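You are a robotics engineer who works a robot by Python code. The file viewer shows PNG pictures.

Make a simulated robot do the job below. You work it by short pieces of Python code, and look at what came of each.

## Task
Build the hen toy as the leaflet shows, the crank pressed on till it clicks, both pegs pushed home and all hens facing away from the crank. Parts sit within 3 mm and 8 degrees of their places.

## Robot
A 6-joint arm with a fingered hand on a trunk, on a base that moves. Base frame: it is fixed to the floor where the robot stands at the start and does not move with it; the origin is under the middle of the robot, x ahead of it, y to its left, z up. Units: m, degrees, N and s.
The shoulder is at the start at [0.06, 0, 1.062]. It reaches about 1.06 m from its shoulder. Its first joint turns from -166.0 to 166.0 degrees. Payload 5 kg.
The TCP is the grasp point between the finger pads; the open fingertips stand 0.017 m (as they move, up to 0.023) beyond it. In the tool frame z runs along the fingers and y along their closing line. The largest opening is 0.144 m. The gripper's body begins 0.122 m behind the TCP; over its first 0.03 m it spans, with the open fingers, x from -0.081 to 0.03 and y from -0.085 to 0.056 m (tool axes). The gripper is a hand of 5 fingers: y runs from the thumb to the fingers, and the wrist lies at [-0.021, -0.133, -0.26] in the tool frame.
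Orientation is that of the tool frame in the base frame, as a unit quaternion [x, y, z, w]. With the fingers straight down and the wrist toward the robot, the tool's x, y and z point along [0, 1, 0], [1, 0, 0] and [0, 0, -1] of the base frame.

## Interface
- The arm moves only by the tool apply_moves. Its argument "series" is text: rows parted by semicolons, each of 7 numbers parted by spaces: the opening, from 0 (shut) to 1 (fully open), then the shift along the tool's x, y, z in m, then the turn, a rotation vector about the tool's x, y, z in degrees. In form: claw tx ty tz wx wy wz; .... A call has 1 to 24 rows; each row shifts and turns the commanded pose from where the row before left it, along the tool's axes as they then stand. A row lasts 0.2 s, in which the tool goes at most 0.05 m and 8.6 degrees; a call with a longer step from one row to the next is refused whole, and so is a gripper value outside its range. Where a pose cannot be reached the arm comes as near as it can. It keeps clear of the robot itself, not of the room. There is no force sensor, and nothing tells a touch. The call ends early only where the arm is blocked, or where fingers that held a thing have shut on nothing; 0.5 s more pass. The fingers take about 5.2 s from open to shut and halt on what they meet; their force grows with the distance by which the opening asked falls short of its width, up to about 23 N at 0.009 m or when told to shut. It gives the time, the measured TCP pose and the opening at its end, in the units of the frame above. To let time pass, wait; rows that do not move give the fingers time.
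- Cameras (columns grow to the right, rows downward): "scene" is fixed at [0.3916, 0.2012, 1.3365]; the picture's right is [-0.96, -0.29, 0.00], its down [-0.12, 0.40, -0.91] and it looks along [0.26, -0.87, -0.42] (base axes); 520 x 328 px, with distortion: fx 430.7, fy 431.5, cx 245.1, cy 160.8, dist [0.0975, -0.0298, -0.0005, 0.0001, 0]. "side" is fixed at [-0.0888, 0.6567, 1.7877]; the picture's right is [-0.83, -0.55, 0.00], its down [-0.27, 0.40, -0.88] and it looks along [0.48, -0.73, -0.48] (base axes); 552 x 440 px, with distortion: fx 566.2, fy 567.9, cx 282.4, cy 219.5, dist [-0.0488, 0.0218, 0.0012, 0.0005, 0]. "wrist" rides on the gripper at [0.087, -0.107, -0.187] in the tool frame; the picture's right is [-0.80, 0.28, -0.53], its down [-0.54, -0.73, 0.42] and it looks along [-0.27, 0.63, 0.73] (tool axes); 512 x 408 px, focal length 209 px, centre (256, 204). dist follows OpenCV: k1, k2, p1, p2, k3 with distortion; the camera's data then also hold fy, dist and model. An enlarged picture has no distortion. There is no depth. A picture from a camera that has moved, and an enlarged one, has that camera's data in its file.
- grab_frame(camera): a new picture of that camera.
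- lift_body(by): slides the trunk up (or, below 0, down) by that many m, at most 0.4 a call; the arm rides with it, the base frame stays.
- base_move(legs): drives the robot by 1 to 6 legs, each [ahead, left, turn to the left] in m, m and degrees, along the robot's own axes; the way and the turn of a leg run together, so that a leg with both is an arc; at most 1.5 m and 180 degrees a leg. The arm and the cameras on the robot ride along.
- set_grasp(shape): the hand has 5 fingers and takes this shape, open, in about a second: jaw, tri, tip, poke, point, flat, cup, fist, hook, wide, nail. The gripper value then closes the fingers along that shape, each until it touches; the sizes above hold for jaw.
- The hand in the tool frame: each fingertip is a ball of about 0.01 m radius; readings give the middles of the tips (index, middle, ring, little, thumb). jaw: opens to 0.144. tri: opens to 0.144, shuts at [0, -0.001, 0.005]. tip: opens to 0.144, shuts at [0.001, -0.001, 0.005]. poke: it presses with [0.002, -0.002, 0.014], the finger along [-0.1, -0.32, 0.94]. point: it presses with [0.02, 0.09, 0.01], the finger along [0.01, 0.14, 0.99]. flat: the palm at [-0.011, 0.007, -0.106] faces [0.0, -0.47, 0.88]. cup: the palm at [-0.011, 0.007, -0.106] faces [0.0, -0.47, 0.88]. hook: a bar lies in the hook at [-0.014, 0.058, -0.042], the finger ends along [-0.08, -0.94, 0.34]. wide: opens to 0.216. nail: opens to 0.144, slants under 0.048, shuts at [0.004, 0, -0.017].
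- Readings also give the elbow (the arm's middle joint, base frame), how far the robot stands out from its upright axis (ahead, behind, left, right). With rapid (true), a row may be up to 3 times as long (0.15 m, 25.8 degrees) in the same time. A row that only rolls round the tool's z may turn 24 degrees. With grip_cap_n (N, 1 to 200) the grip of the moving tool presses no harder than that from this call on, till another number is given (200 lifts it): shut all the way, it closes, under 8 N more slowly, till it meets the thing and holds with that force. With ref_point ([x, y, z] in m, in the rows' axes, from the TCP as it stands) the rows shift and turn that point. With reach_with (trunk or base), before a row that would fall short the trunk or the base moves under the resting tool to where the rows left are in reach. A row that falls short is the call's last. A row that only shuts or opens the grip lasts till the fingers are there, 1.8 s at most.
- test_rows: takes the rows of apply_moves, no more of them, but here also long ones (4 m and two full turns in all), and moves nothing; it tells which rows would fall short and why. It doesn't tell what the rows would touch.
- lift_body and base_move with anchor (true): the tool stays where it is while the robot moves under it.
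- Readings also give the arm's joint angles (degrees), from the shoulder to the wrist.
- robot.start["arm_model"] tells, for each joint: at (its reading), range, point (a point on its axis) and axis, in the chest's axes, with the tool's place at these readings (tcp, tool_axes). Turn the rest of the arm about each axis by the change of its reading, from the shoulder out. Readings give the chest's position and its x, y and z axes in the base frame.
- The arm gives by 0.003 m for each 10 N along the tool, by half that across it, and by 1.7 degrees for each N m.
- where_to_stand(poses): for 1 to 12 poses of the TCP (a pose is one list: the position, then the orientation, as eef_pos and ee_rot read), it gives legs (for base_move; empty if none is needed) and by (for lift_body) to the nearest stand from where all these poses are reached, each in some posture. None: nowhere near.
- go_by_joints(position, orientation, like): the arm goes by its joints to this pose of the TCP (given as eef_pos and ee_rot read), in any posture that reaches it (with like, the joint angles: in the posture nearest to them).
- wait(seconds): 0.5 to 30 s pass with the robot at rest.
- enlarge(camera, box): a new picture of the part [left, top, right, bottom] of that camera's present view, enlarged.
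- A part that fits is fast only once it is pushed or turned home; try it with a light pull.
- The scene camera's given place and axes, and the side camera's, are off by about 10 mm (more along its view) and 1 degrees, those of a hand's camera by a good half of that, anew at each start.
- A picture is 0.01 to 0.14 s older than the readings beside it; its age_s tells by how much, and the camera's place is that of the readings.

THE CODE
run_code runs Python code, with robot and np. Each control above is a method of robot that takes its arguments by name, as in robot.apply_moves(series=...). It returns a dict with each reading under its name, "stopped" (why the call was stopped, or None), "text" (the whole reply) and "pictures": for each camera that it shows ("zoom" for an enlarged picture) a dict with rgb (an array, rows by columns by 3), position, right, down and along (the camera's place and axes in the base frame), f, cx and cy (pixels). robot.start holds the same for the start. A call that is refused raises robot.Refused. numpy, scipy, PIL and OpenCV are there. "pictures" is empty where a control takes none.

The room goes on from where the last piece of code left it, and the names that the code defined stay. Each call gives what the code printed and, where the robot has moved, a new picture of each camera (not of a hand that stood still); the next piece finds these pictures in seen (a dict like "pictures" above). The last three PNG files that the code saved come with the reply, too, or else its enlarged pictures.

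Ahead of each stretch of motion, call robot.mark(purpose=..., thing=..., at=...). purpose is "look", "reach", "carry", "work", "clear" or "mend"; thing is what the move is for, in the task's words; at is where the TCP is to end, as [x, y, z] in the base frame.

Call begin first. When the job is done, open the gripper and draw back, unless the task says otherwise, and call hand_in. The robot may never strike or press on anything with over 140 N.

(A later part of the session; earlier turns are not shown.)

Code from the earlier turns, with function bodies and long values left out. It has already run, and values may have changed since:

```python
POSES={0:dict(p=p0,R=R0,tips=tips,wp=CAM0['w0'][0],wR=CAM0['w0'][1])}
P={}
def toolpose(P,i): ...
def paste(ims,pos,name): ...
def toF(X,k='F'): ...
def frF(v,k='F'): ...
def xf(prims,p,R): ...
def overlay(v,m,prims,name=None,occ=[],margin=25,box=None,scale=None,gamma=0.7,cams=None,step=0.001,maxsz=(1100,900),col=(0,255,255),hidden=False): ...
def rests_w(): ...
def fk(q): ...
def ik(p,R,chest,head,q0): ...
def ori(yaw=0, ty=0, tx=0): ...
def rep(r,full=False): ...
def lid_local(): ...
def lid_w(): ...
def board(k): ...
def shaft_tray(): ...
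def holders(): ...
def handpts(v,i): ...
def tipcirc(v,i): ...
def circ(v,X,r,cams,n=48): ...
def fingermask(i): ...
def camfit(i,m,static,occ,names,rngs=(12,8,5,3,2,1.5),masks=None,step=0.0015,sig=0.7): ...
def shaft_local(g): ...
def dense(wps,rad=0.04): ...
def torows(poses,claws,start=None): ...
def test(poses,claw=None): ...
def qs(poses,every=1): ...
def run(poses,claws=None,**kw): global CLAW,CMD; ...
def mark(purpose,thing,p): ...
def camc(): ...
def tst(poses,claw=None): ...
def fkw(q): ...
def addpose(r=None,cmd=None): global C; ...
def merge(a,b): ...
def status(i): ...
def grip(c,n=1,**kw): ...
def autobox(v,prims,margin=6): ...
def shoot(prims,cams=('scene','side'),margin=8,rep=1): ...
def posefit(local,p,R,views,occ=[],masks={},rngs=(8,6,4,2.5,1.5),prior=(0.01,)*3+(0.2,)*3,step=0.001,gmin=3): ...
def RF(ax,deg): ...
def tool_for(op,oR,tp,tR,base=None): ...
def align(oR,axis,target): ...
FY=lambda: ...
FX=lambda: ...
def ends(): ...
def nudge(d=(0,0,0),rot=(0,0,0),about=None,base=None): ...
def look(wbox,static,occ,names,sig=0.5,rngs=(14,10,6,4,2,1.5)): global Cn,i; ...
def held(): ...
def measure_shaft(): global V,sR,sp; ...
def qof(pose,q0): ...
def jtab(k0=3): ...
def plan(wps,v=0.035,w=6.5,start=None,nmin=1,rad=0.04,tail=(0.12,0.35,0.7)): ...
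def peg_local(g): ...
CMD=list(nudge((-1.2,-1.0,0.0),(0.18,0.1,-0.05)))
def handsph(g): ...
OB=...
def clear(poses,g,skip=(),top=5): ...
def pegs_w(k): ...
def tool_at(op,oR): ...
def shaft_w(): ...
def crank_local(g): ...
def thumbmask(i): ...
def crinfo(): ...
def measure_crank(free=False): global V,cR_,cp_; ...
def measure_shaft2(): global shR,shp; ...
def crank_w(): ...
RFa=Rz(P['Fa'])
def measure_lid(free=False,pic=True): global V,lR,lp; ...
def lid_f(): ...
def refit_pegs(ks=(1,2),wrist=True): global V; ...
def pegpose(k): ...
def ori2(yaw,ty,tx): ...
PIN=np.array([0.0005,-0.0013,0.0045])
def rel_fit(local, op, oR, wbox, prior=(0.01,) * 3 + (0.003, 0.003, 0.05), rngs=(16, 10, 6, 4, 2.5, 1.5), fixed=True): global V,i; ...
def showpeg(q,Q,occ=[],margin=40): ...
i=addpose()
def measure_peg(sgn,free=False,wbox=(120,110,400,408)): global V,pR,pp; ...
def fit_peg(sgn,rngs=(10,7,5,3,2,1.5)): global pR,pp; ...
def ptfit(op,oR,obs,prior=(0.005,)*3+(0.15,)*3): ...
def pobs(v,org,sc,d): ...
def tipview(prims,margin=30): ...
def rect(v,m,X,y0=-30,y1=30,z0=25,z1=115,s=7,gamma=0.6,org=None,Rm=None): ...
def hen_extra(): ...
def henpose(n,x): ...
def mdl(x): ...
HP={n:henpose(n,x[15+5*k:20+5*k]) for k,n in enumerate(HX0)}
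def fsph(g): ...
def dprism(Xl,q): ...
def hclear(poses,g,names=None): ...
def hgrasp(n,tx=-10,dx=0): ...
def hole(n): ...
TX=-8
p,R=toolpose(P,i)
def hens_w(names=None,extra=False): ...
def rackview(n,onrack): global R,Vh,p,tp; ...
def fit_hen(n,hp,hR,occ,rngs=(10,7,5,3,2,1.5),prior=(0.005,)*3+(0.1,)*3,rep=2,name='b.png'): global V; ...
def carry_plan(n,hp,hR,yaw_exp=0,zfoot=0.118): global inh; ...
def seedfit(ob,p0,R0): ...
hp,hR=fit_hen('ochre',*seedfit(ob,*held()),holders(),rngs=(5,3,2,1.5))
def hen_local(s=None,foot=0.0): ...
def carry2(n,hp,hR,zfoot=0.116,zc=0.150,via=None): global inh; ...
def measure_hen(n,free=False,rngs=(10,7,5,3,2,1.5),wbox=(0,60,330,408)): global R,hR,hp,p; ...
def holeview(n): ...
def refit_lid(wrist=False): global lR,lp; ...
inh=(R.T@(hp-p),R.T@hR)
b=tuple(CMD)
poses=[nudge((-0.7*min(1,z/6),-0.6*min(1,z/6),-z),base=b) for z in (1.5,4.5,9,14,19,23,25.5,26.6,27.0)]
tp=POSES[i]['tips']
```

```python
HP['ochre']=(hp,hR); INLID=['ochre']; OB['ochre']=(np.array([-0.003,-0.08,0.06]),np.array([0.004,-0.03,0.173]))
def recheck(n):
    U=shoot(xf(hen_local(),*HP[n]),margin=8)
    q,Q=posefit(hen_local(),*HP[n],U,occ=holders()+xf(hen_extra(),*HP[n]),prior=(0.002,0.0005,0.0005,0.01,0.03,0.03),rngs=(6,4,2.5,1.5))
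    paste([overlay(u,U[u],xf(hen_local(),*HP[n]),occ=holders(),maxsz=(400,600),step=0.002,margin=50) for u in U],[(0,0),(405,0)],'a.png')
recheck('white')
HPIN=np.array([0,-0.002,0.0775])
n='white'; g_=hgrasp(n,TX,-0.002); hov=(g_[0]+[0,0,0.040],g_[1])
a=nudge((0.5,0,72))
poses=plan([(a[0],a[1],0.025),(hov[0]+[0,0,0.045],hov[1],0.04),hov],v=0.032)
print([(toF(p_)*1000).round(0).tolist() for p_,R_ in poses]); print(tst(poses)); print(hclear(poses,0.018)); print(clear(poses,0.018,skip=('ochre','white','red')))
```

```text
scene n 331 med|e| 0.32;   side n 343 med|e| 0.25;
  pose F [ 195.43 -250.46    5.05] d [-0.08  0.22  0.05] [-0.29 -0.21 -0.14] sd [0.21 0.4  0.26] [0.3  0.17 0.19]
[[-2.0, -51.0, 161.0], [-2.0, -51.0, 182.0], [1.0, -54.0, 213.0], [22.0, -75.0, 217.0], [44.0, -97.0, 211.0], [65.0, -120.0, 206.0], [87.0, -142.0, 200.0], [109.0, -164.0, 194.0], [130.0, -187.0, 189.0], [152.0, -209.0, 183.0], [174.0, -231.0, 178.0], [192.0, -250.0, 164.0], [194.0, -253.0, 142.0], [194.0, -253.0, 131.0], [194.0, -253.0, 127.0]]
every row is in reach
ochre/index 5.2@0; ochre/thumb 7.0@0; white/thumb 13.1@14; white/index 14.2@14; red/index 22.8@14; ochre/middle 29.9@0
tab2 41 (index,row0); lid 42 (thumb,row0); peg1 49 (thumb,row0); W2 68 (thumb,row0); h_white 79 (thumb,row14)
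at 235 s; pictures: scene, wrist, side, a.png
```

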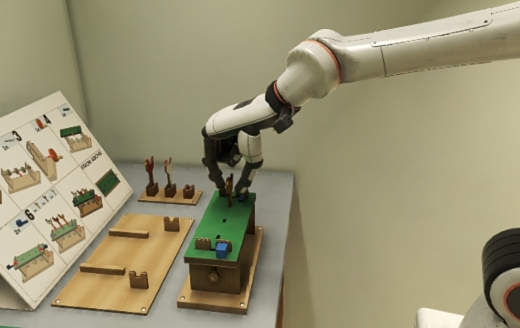

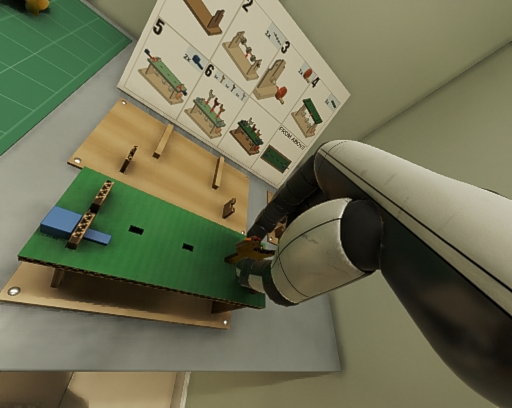

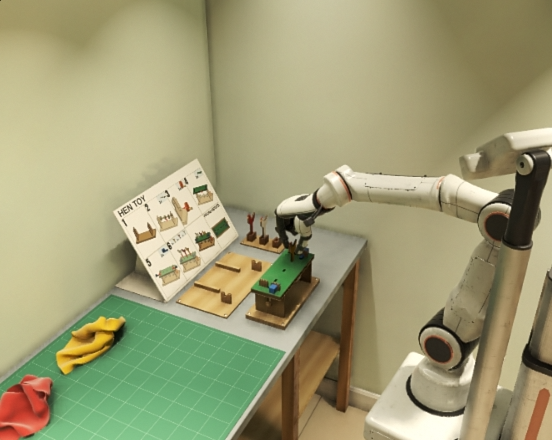

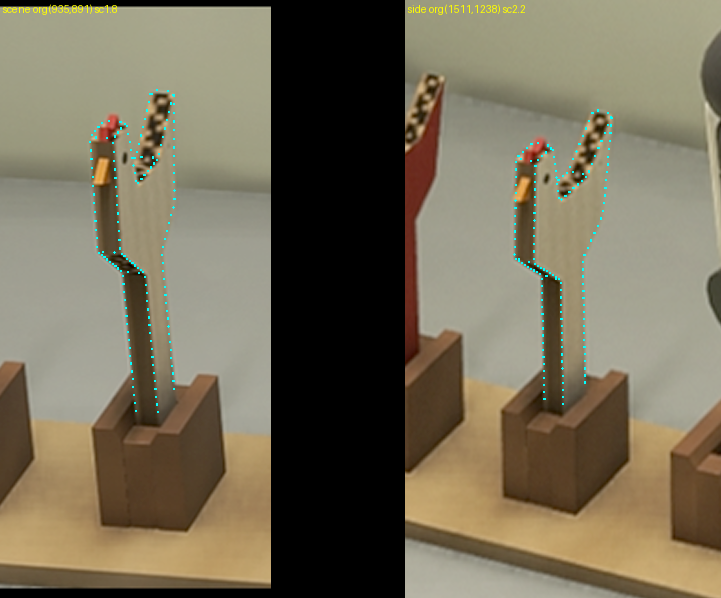

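```python
mark('reach','white hen',g_[0])
run(poses,0.125)
rackview('white',['white','red'])
```

```text
t 238.8 stop None F [ 195.5 -252.7  128.7] gap 0.0161 q [23.0, 27.0, 0.0, 71.2, 4.5, 49.0, -51.0] chest [0.0961, -0.4408, 0.9021]
   tips [[1.9, 18.7, 6.1], [-11.8, -4.4, -66.9], [-35.5, -9.8, -77.4], [-51.0, -12.2, -88.0], [0.2, -19.9, 4.1]]
   rows 15 read-cmd [ 1.  -0.1  1.6] [-0.21  0.03  0.1 ]
pose 66 cam in tool [  86.7 -106.5 -188.2] rot diff [ 0.08  0.09 -0.03]
   w66 n 1172 med|e| 0.5;
  camfit [-2.23  1.28 -0.59 -2.85 -5.5   0.29] [0.19 0.16 0.1  0.46 0.68 0.24]
tool F [ 196.77 -253.73  128.85] act-cmd [ 2.27 -1.1   1.73] [0.05 0.35 0.07]
pinch in hen [  0.22  -3.06 119.24] tips in hen [[20.3, -3.1, 118.9], [-18.3, -2.2, 118.3]]
at 239 s; pictures: scene, wrist, side, a.png
```

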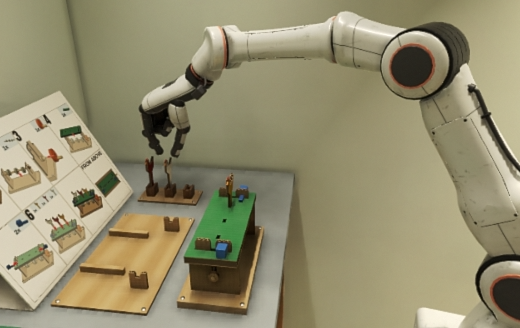

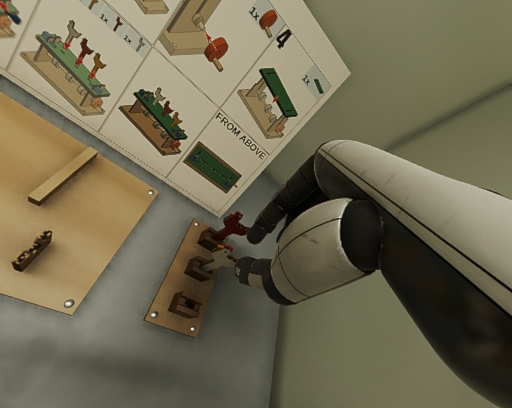

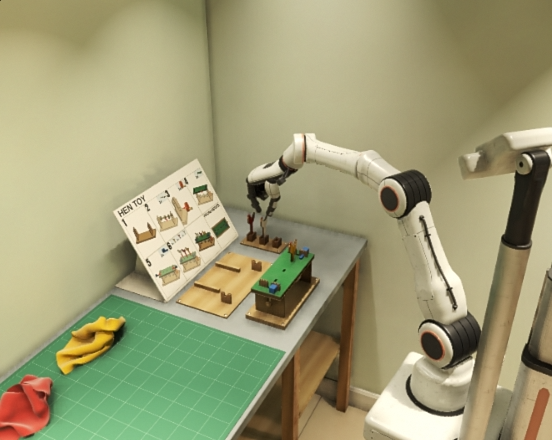

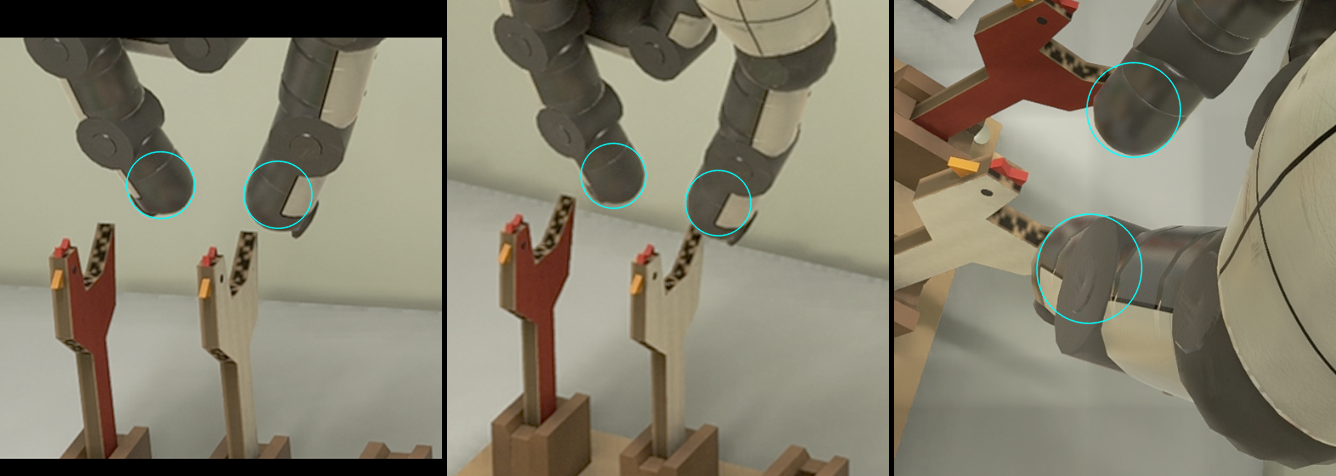

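```python
b=tuple(CMD)
run(plan([nudge((-0.6,0.4,-10),base=b),nudge((-0.6,0.4,-41.5),base=b)],v=0.014,rad=0.005),0.125)
rackview('white',['white','red'])
e=(p+R@PIN-HP['white'][0])@HP['white'][1]*1000
if abs(e[0]+0.5)<1.8 and abs(e[1]+2)<3 and abs(e[2]-77.5)<3:
    grip(0,1,grip_cap_n=7)
    rackview('white',['red'])
    hp,hR=fit_hen('white',*HP['white'],holders())
```

```text
t 240.2 stop None F [ 195.7 -251.5   85.8] gap 0.0161 q [23.0, 27.6, 0.0, 76.2, 8.3, 42.9, -52.0] chest [0.0962, -0.4408, 0.9021]
   tips [[1.9, 18.7, 6.1], [-11.8, -4.4, -66.9], [-35.5, -9.8, -77.4], [-51.0, -12.2, -88.0], [0.2, -19.9, 4.1]]
   rows 6 read-cmd [1.8 0.7 0.2] [-0.19  0.19  0.09]
pose 67 cam in tool [  85.7 -109.3 -189.2] rot diff [ 0.03 -0.   -0.04]
   w67 n 1059 med|e| 0.45;
  camfit [-1.41  1.45 -0.74 -3.95 -1.03 -0.45] [0.16 0.14 0.11 0.43 0.68 0.24]
tool F [ 195.64 -252.82   87.11] act-cmd [ 1.74 -0.59  1.5 ] [0.06 0.21 0.1 ]
pinch in hen [-0.88 -2.18 77.5 ] tips in hen [[19.2, -2.2, 77.2], [-19.4, -1.3, 76.5]]
t 241.5 stop None F [ 195.6 -251.6   85.6] gap 0.0015 q [23.0, 27.6, 0.0, 76.2, 8.3, 42.9, -51.9] chest [0.0962, -0.4408, 0.9021]
   tips [[1.9, 11.6, 6.3], [-11.8, -5.3, -72.9], [-35.1, -10.1, -83.0], [-50.9, -10.4, -93.6], [0.5, -10.1, 4.2]]
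   rows 1 read-cmd [1.7 0.6 0. ] [-0.18  0.18 -0.07]
pose 68 cam in tool [  85.4 -109.5 -189.3] rot diff [0.02 0.01 0.11]
   w68 n 975 med|e| 0.48;
  camfit [-0.97  1.42 -0.48 -3.66  0.54 -1.78] [0.2  0.14 0.14 0.41 0.85 0.25]
tool F [ 195.4  -252.83   86.93] act-cmd [ 1.5  -0.6   1.32] [0.03 0.12 0.08]
pinch in hen [-1.1  -2.19 77.32] tips in hen [[12.0, -1.8, 76.3], [-9.9, -1.6, 76.9]]
   scene n 289 med|e| 0.34;   side n 272 med|e| 0.45;   w68 n 215 med|e| 0.51;
  pose F [ 195.84 -250.58    5.  ] d [ 0.33  0.09 -0.  ] [0.35 0.3  0.1 ] sd [0.21 0.24 0.13] [0.18 0.16 0.14]
  rot F [ 0.37  0.35 -0.38] pinch in hen [-1.85 -1.81 77.33]
at 242 s; pictures: scene, wrist, side, a.png, b.png
```

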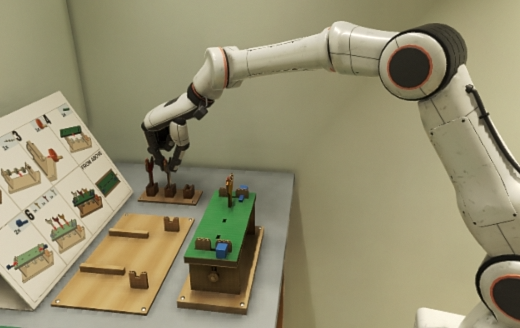

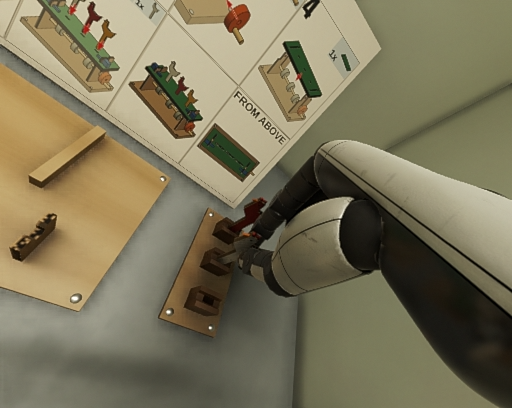

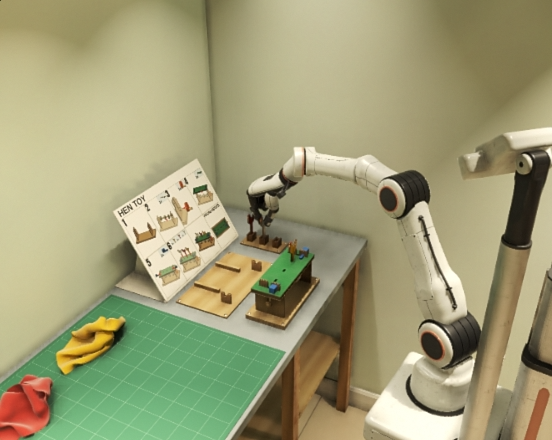

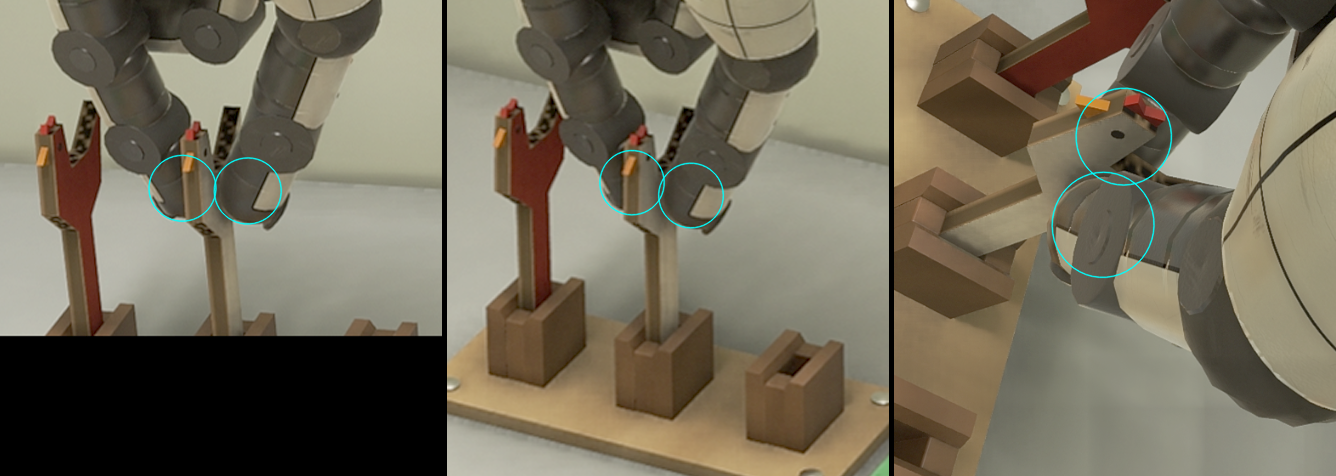

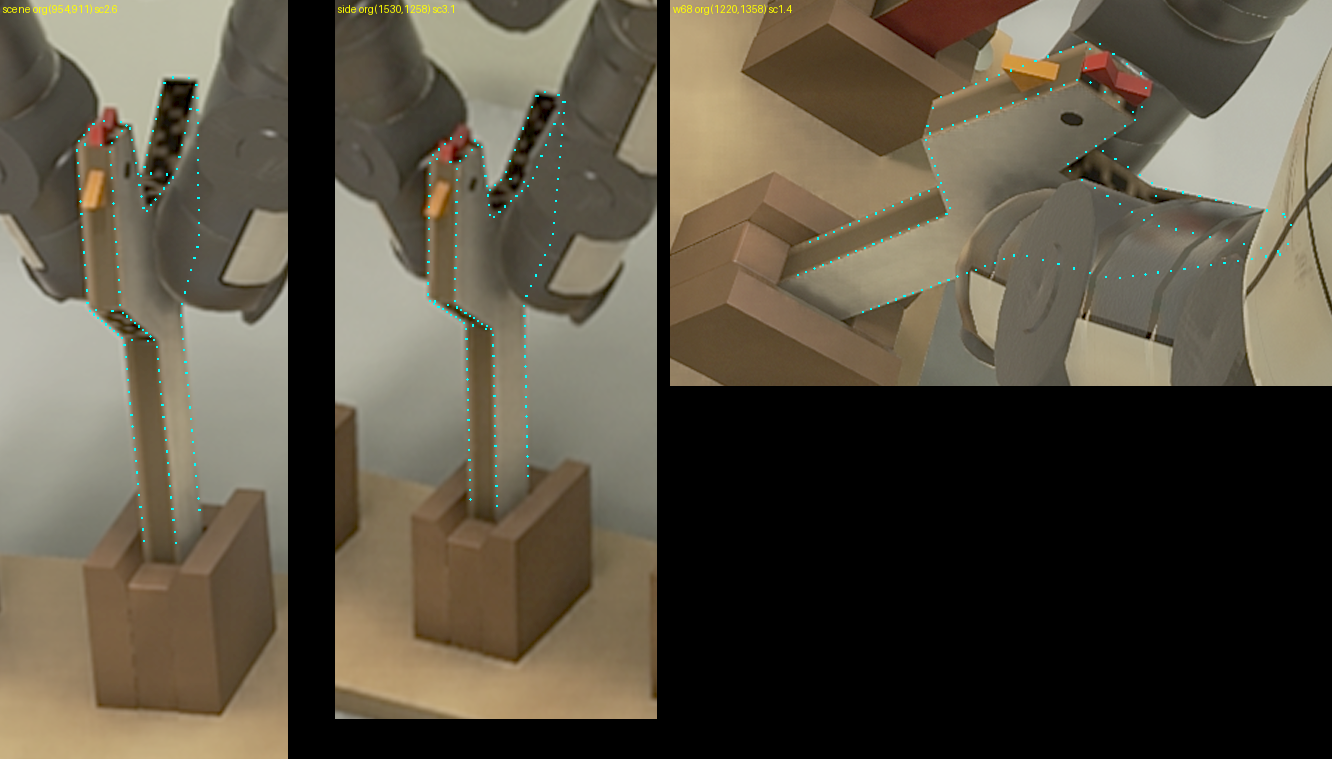

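```python
def carry3(n,hp,hR,zfoot=0.114,zc=0.150,mid=None,r2=0.03):
    global inh
    p,R=toolpose(P,i); inh=(R.T@(hp-p),R.T@hR); f0=toF(HP[n][0]); h=toF(hole(n))
    T=lambda f:tool_for(hp,hR,frF(f),RFa)
    wps=[T([f0[0],f0[1],0.03])+(0.01,),T([f0[0],f0[1],zc-0.005])+(0.075,)]+([T(mid)+(0.04,)] if mid else [])+[T([h[0]+0.0005,h[1],zc])+(r2,),T([h[0]+0.0005,h[1],zfoot])]
    Pp,U_,sl=dense([tuple(CMD)]+wps,0.04); S=np.r_[0,np.cumsum(np.linalg.norm(np.diff(Pp,axis=0),axis=1)+1e-12)]
    head=[0.004,0.008,0.011,0.015,0.021,0.027]; tail=[0.021,0.0105,0.0035]; m=S[-1]-sum(head)-sum(tail); N=int(np.ceil(m/0.031))
    s=np.cumsum(head+[m/N]*N+tail)
    poses=[(np.array([np.interp(a,S,Pp[:,j]) for j in range(3)]),sl(min(np.interp(a,S,U_),U_[-1])).as_matrix()) for a in s]
    print([(toF(p_+R_@inh[0])*1000).round(0).tolist() for p_,R_ in poses]); return poses
poses=carry3('white',hp,hR)
t_=tst(poses); print(len(poses),t_); print(hclear(poses,0.003,['ochre','red']))
if t_.startswith('every'):
    mark('carry','white hen',poses[-1][0]-[0,0,0.040])
    run(poses,0)
    hp,hR=CMD[0]+CMD[1]@inh[0],CMD[1]@inh[1]; i=addpose()
    refit_lid()
    measure_hen('white')
```

```text
[[194.0, -250.0, 8.0], [194.0, -250.0, 16.0], [194.0, -250.0, 27.0], [194.0, -250.0, 42.0], [194.0, -250.0, 63.0], [194.0, -250.0, 90.0], [191.0, -245.0, 119.0], [179.0, -227.0, 139.0], [164.0, -202.0, 144.0], [147.0, -177.0, 145.0], [131.0, -152.0, 145.0], [115.0, -126.0, 146.0], [99.0, -101.0, 146.0], [83.0, -76.0, 147.0], [67.0, -51.0, 147.0], [51.0, -25.0, 147.0], [35.0, -0.0, 148.0], [19.0, 25.0, 148.0], [3.0, 50.0, 146.0], [-0.0, 55.0, 127.0], [-0.0, 55.0, 116.0], [-0.0, 55.0, 113.0]]
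22 every row is in reach
red/index 11.5@0; red/middle 25.3@0; red/ring 36.8@0; red/thumb 47.4@0; ochre/thumb 53.1@15; red/little 57.3@0
t 247.1 stop None F [ -0.4  54.  196.1] gap 0.0021 q [-6.8, -20.7, 0.0, 116.5, -25.4, 49.9, -7.3] chest [0.0964, -0.44, 0.9028]
   tips [[1.8, 10.4, 6.0], [-11.6, -2.9, -82.8], [-35.6, -6.6, -93.0], [-53.3, -6.8, -100.6], [0.0, -12.2, 3.9]]
   rows 22 read-cmd [1.  0.4 1.5] [-0.06 -0.08 -0.01]
pose 69 cam in tool [  87.4 -107.6 -187.9] rot diff [-0.    0.23 -0.08]
   scene n 1073 med|e| 0.38;   side n 975 med|e| 0.36;
  pose F [  0.48   0.71 101.38] d [-0.02  0.08  0.01] [-0.01 -0.    0.  ] sd [0.03 0.07 0.05] [0.01 0.02 0.02]
lid rot [ 0.02 -0.15 -0.01]
pose 70 cam in tool [  87.4 -107.6 -187.9] rot diff [-0.    0.23 -0.08]
   w70 n 2007 med|e| 0.27;
  camfit [-0.66  0.28  0.77 -0.12 -0.33 -0.02] [0.05 0.07 0.06 0.23 0.14 0.1 ]
tool F [ -0.41  53.99 195.57] act-cmd [1.01 0.39 0.96] [-0.03  0.06 -0.05]
   scene n 357 med|e| 0.51;   side n 357 med|e| 0.24;   w70 n 297 med|e| 0.44;
  pose F [  4.29  57.1  114.79] d [3.67 1.49 1.16] [ 0.42 -3.86 -0.59] sd [0.05 0.07 0.08] [0.06 0.04 0.12]
  rot F [ 0.36 -3.93 -0.73] pinch in hen [-0.35 -2.78 76.39]
  foot-hole [ 3.79  2.29 13.39]
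at 247 s; pictures: scene, wrist, side, b.png, a.png
```

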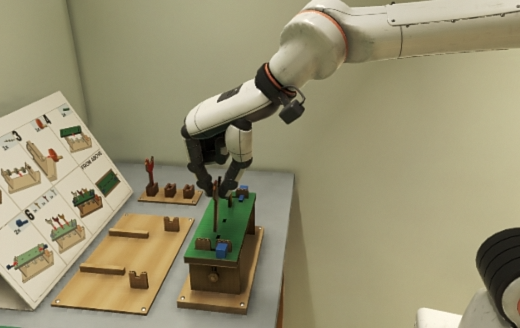

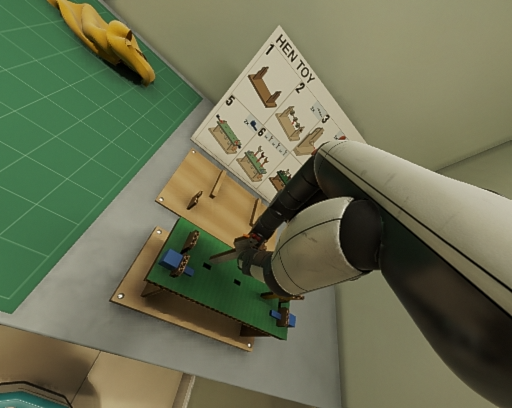

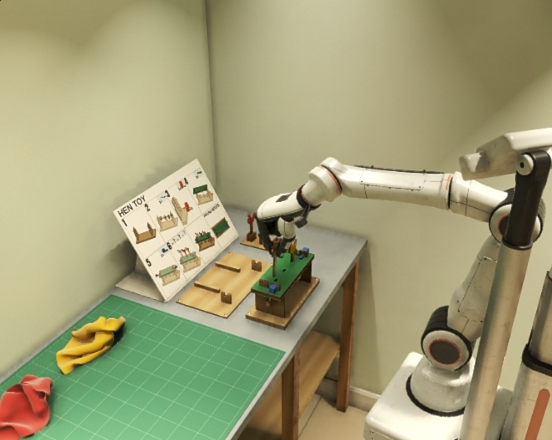

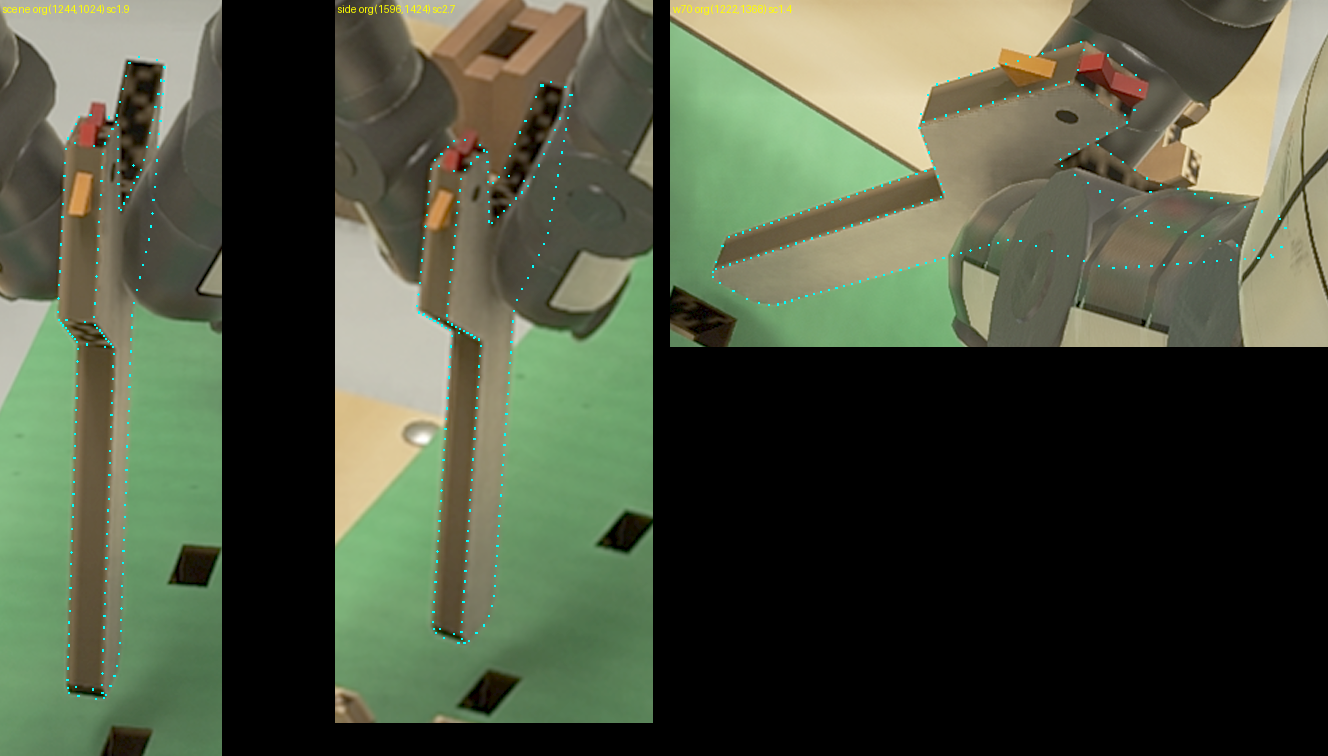

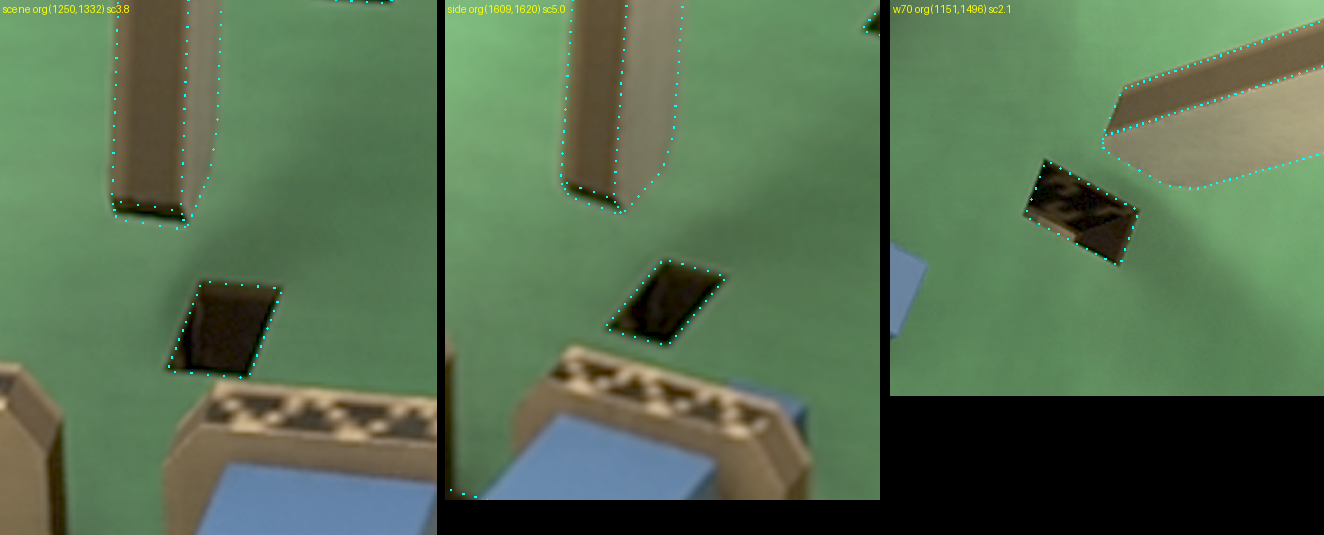

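```python
inh=(R.T@(hp-p),R.T@hR)
tgt=tool_for(hp,hR,hole('white')+[0,0,0.002],RFa)
poses=plan([tgt],v=0.007,nmin=4); print(tst(poses+[(tgt[0]-[0,0,0.04],tgt[1])])); print(hclear([(tgt[0]-[0,0,0.04],tgt[1])],0.018,['ochre']))
run(poses,0)
measure_hen('white',rngs=(6,4,3,2,1.5))
```

```text
every row is in reach
ochre/little 50.1@0; ochre/ring 57.1@0; ochre/middle 72.8@0; ochre/thumb 77.4@0; ochre/index 77.5@0
t 248.3 stop None F [  0.5  50.9 183.3] gap 0.0021 q [-6.6, -17.7, 0.0, 114.5, -25.8, 53.0, -9.8] chest [0.0965, -0.44, 0.9028]
   tips [[1.8, 10.4, 6.0], [-11.6, -2.9, -82.8], [-35.6, -6.6, -93.0], [-53.3, -6.8, -100.6], [0.0, -12.2, 3.9]]
   rows 5 read-cmd [ 0.2 -0.9 -0.1] [-0.39 -0.23 -0.31]
pose 71 cam in tool [  86.8 -106.8 -188.1] rot diff [0.24 0.16 0.09]
   w71 n 2041 med|e| 0.27;
  camfit [-0.61 -0.73 -0.15 -0.21 -0.43  0.12] [0.04 0.07 0.06 0.24 0.14 0.1 ]
tool F [  1.2   51.77 183.77] act-cmd [0.89 0.   0.33] [-0.24 -0.14 -0.27]
   scene n 363 med|e| 0.4;   side n 348 med|e| 0.23;   w71 n 294 med|e| 0.37;
  pose F [  0.69  54.04 102.65] d [ 0.09 -0.08 -0.18] [0.02 0.01 0.  ] sd [0.05 0.08 0.08] [0.06 0.04 0.11]
  rot F [-0.19 -0.19 -0.22] pinch in hen [-0.46 -2.67 76.57]
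  foot-hole [ 0.2  -0.77  1.25]
at 248 s; pictures: scene, wrist, side, b.png, a.png
```

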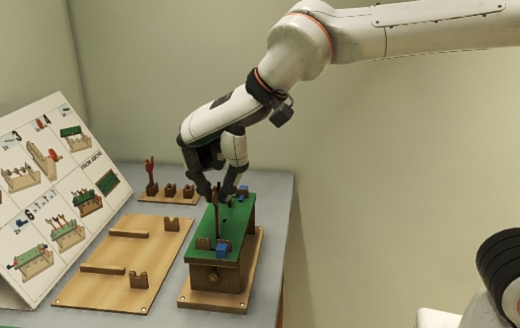

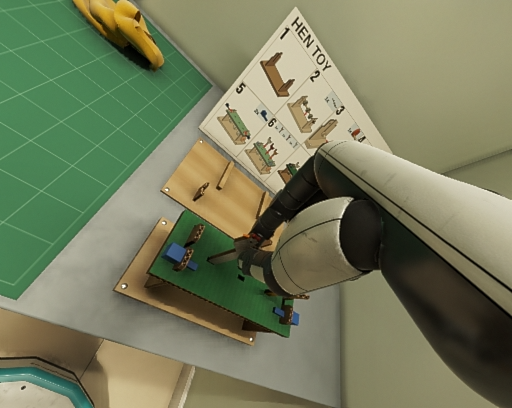

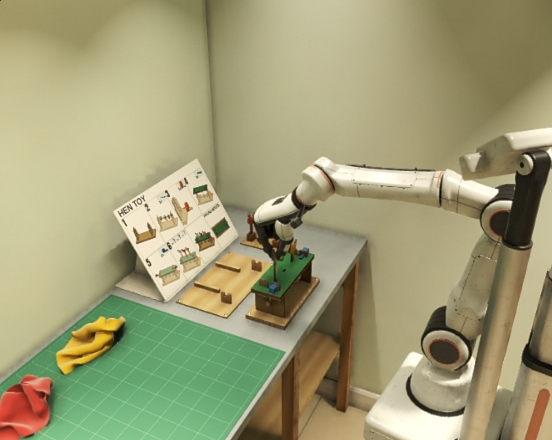

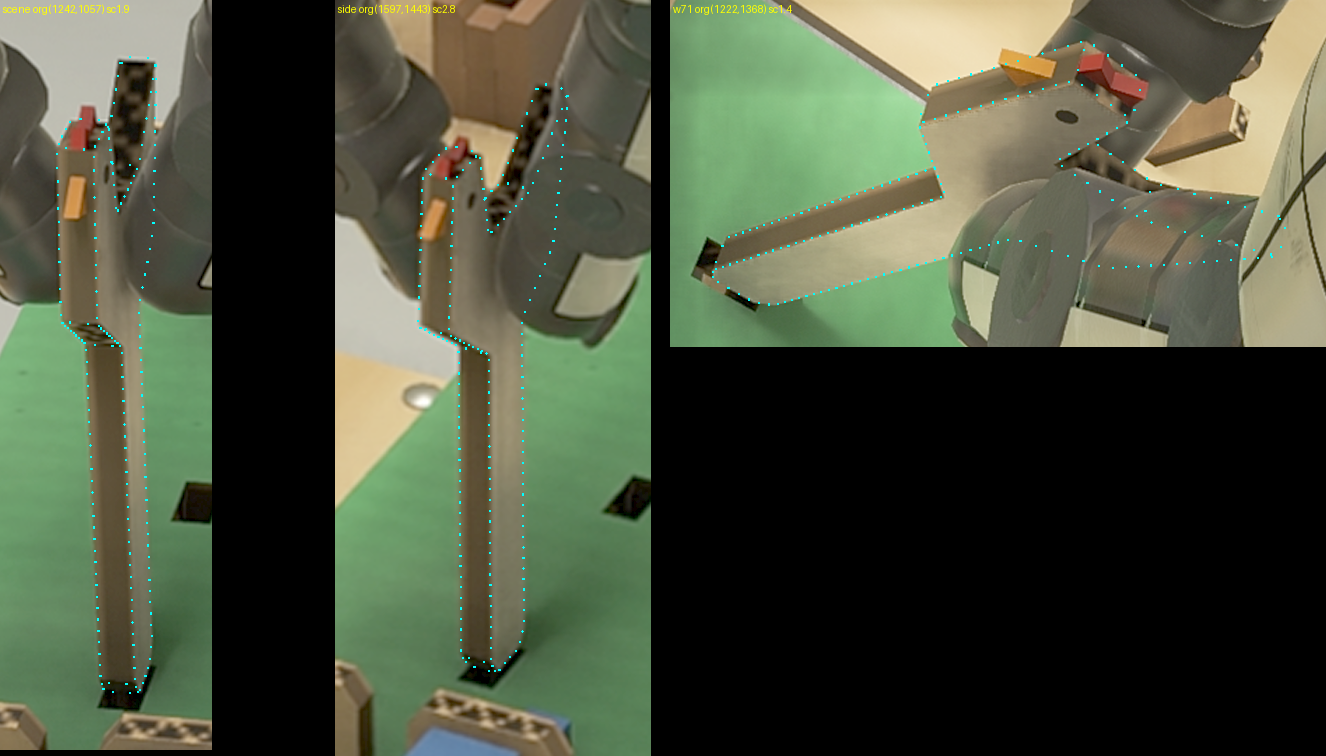

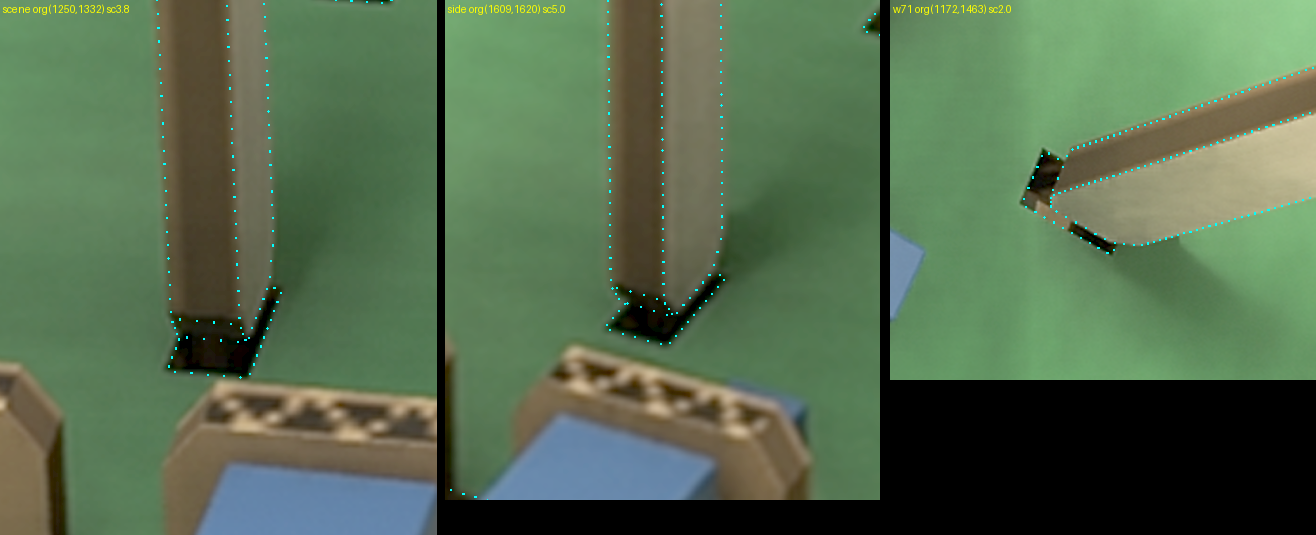

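```python
inh=(R.T@(hp-p),R.T@hR); z0=((p+R@PIN-hp)@hR)[2]
b=tuple(CMD)
poses=[nudge((-0.25,0.6,-z),base=b) for z in (0.2,0.8,1.9,3.4,5.0,6.3,7.0)]
run(poses,0)
measure_hen('white',rngs=(8,6,4,3,2,1.5))
print('slip',(((p+R@PIN-hp)@hR)[2]-z0)*1000)
```

```text
t 250.0 stop None F [  1.4  52.1 176.7] gap 0.0021 q [-6.7, -17.8, 0.0, 115.5, -25.8, 51.8, -9.0] chest [0.0964, -0.44, 0.9028]
   tips [[1.8, 10.4, 6.0], [-11.6, -2.9, -82.8], [-35.6, -6.6, -93.0], [-53.3, -6.8, -100.6], [0.0, -12.2, 3.9]]
   rows 7 read-cmd [ 1.3 -0.3  0.3] [-0.33 -0.32 -0.38]
pose 72 cam in tool [  85.4 -107.7 -188.5] rot diff [0.06 0.15 0.05]
   w72 n 1961 med|e| 0.27;
  camfit [ 0.23 -0.35  0.34 -0.47 -0.8  -1.44] [0.04 0.07 0.06 0.23 0.14 0.1 ]
tool F [  0.8   52.11 177.02] act-cmd [ 0.74 -0.26  0.58] [-0.25 -0.21 -0.27]
   scene n 336 med|e| 0.45;   side n 324 med|e| 0.21;   w72 n 269 med|e| 0.45;
  pose F [ 0.48 54.28 95.83] d [ 0.1  -0.08 -0.07] [ 0.02 -0.02 -0.15] sd [0.08 0.12 0.09] [0.1  0.07 0.12]
  rot F [-0.18 -0.27 -0.38] pinch in hen [-0.51 -2.57 76.64]
  foot-hole [-0.01 -0.54 -5.57]
slip 0.07279329741195772
at 250 s; pictures: scene, wrist, side, b.png, a.png
```

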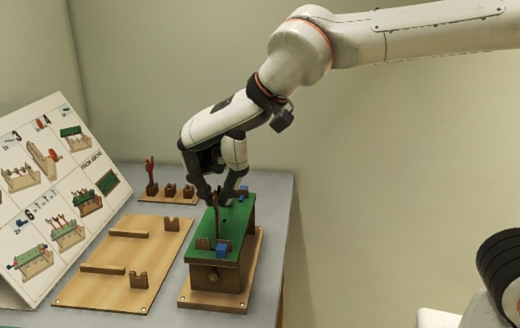

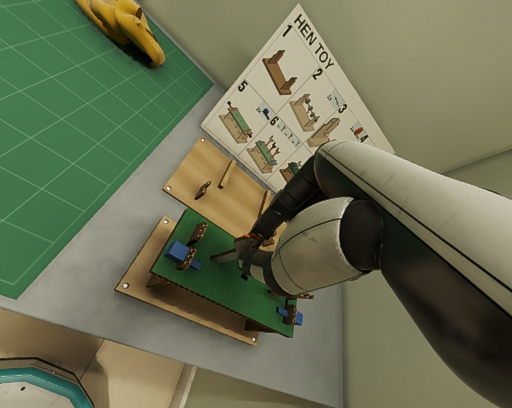

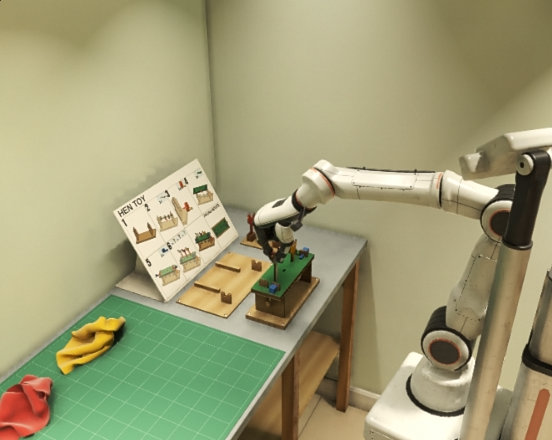

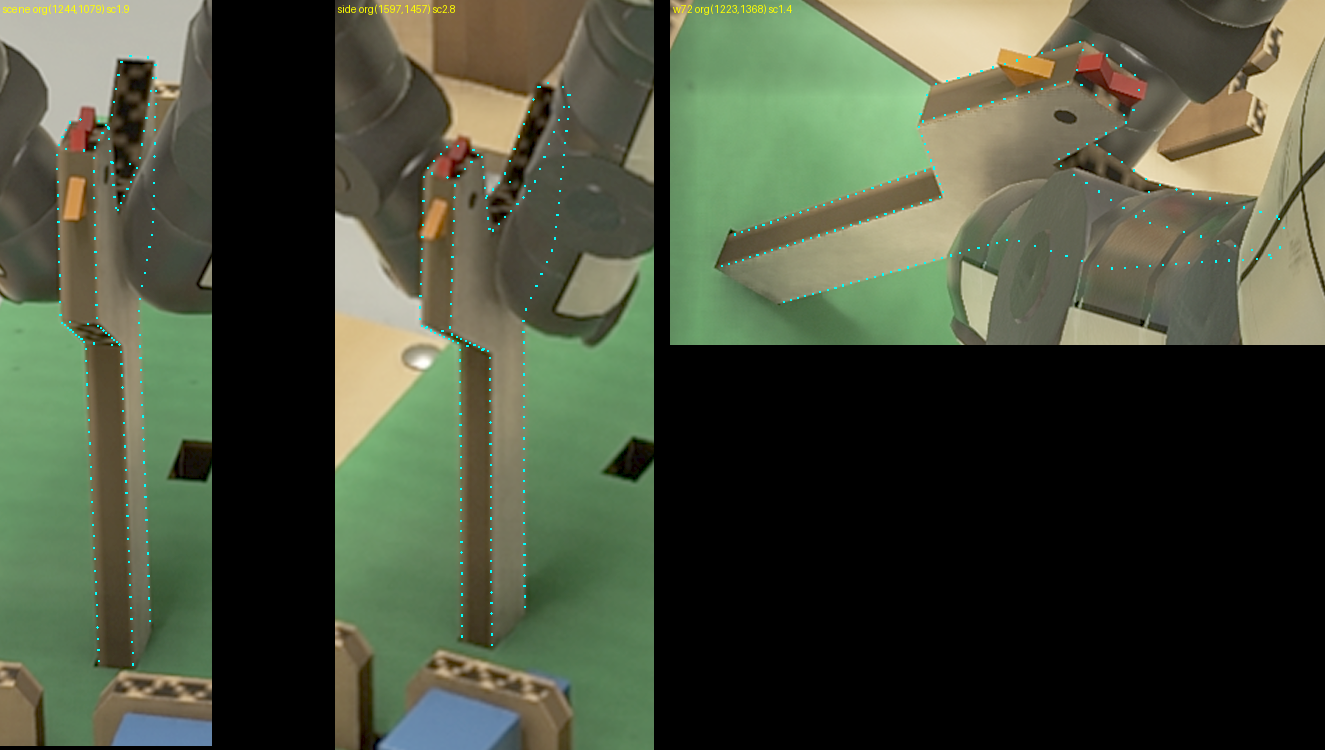

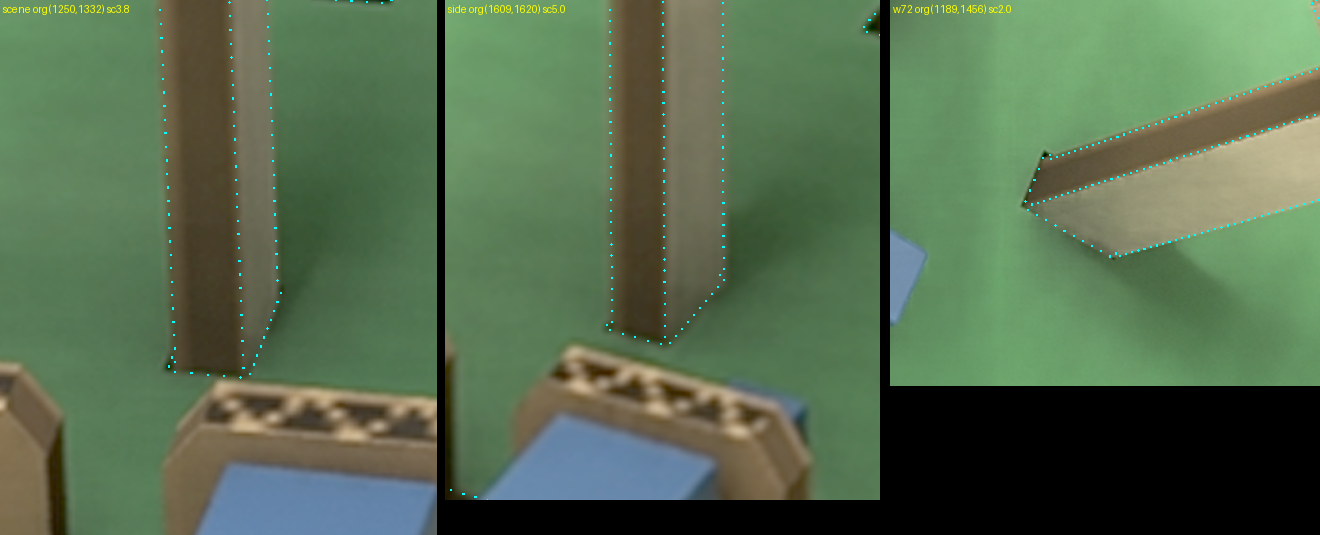

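```python
b=tuple(CMD)
poses=[nudge((0.2*min(1,z/6),0.3*min(1,z/6),-z),base=b) for z in (1.5,4.5,9,13.5,17.2,19.6,20.7,21.1)]
run(poses,0)
measure_hen('white',rngs=(8,6,4,3,2,1.5))
slip=(((p+R@PIN-hp)@hR)[2]-z0)*1000; print('slip',slip)
if toF(hp)[2]<0.077:
    mark('clear','white hen',CMD[0]); grip(0.125,1)
    measure_hen('white',free=True,rngs=(10,8,6,4,3,2,1.5))
    tp=POSES[i]['tips']; print('tips in hen',((p+tp[[0,4]]@R.T-hp)@hR*1000).round(1).tolist())
```

```text
t 252.0 stop None F [  1.6  52.8 155.7] gap 0.0034 q [-6.8, -17.4, 0.0, 118.1, -25.5, 48.3, -7.0] chest [0.0965, -0.44, 0.9028]
   tips [[1.3, 10.7, 5.9], [-11.6, -2.9, -82.8], [-35.6, -6.6, -93.0], [-53.3, -6.8, -100.6], [-0.2, -10.7, 4.0]]
   rows 8 read-cmd [1.3 0.2 0.4] [-0.3  -0.15 -0.32]
pose 73 cam in tool [  86.3 -107.7 -187.6] rot diff [0.05 0.08 0.11]
   w73 n 1858 med|e| 0.31;
  camfit [-0.58  0.2   0.67 -0.52  0.84  0.26] [0.04 0.06 0.06 0.22 0.15 0.1 ]
tool F [  1.91  52.42 155.4 ] act-cmd [ 1.64 -0.26  0.05] [-0.25 -0.17 -0.27]
   scene n 279 med|e| 0.37;   side n 265 med|e| 0.3;   w73 n 224 med|e| 0.44;
  pose F [-0.01 55.18 74.47] d [-1.44  0.5   0.19] [ 0.28  1.7  -0.59] sd [0.11 0.15 0.09] [0.11 0.08 0.1 ]
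  rot F [ 0.09  1.49 -0.81] pinch in hen [-1.25 -2.81 76.38]
  foot-hole [ -0.5    0.36 -26.94]
slip -0.189272499086221
t 253.5 stop None F [  1.6  52.8 155.9] gap 0.0187 q [-6.8, -17.4, 0.0, 118.1, -25.5, 48.3, -7.0] chest [0.0965, -0.44, 0.9028]
   tips [[0.9, 19.0, 6.6], [-11.8, -4.3, -69.6], [-36.0, -9.8, -82.2], [-52.7, -10.4, -91.7], [-0.4, -19.3, 4.0]]
   rows 1 read-cmd [1.3 0.2 0.6] [-0.32 -0.31 -0.3 ]
pose 74 cam in tool [  86.1 -107.2 -187.8] rot diff [0.06 0.23 0.09]
   w74 n 1856 med|e| 0.31;
  camfit [-0.72  0.17  0.59 -0.58 -0.45  0.39] [0.04 0.06 0.06 0.22 0.15 0.1 ]
tool F [  1.95  52.39 155.55] act-cmd [ 1.68 -0.28  0.2 ] [-0.24 -0.19 -0.28]
   scene n 272 med|e| 0.34;   side n 249 med|e| 0.3;   w74 n 219 med|e| 0.42;
  pose F [-0.26 54.51 73.49] d [-0.26 -0.67 -0.97] [-0.24 -0.25 -0.87] sd [0.11 0.15 0.09] [0.11 0.09 0.1 ]
  rot F [-0.14  1.24 -1.69] pinch in hen [-0.61 -2.45 77.51]
  foot-hole [ -0.76  -0.31 -27.91]
tips in hen [[19.8, -2.9, 76.2], [-18.6, -2.8, 77.4]]
at 254 s; pictures: scene, wrist, side, b.png, a.png
```

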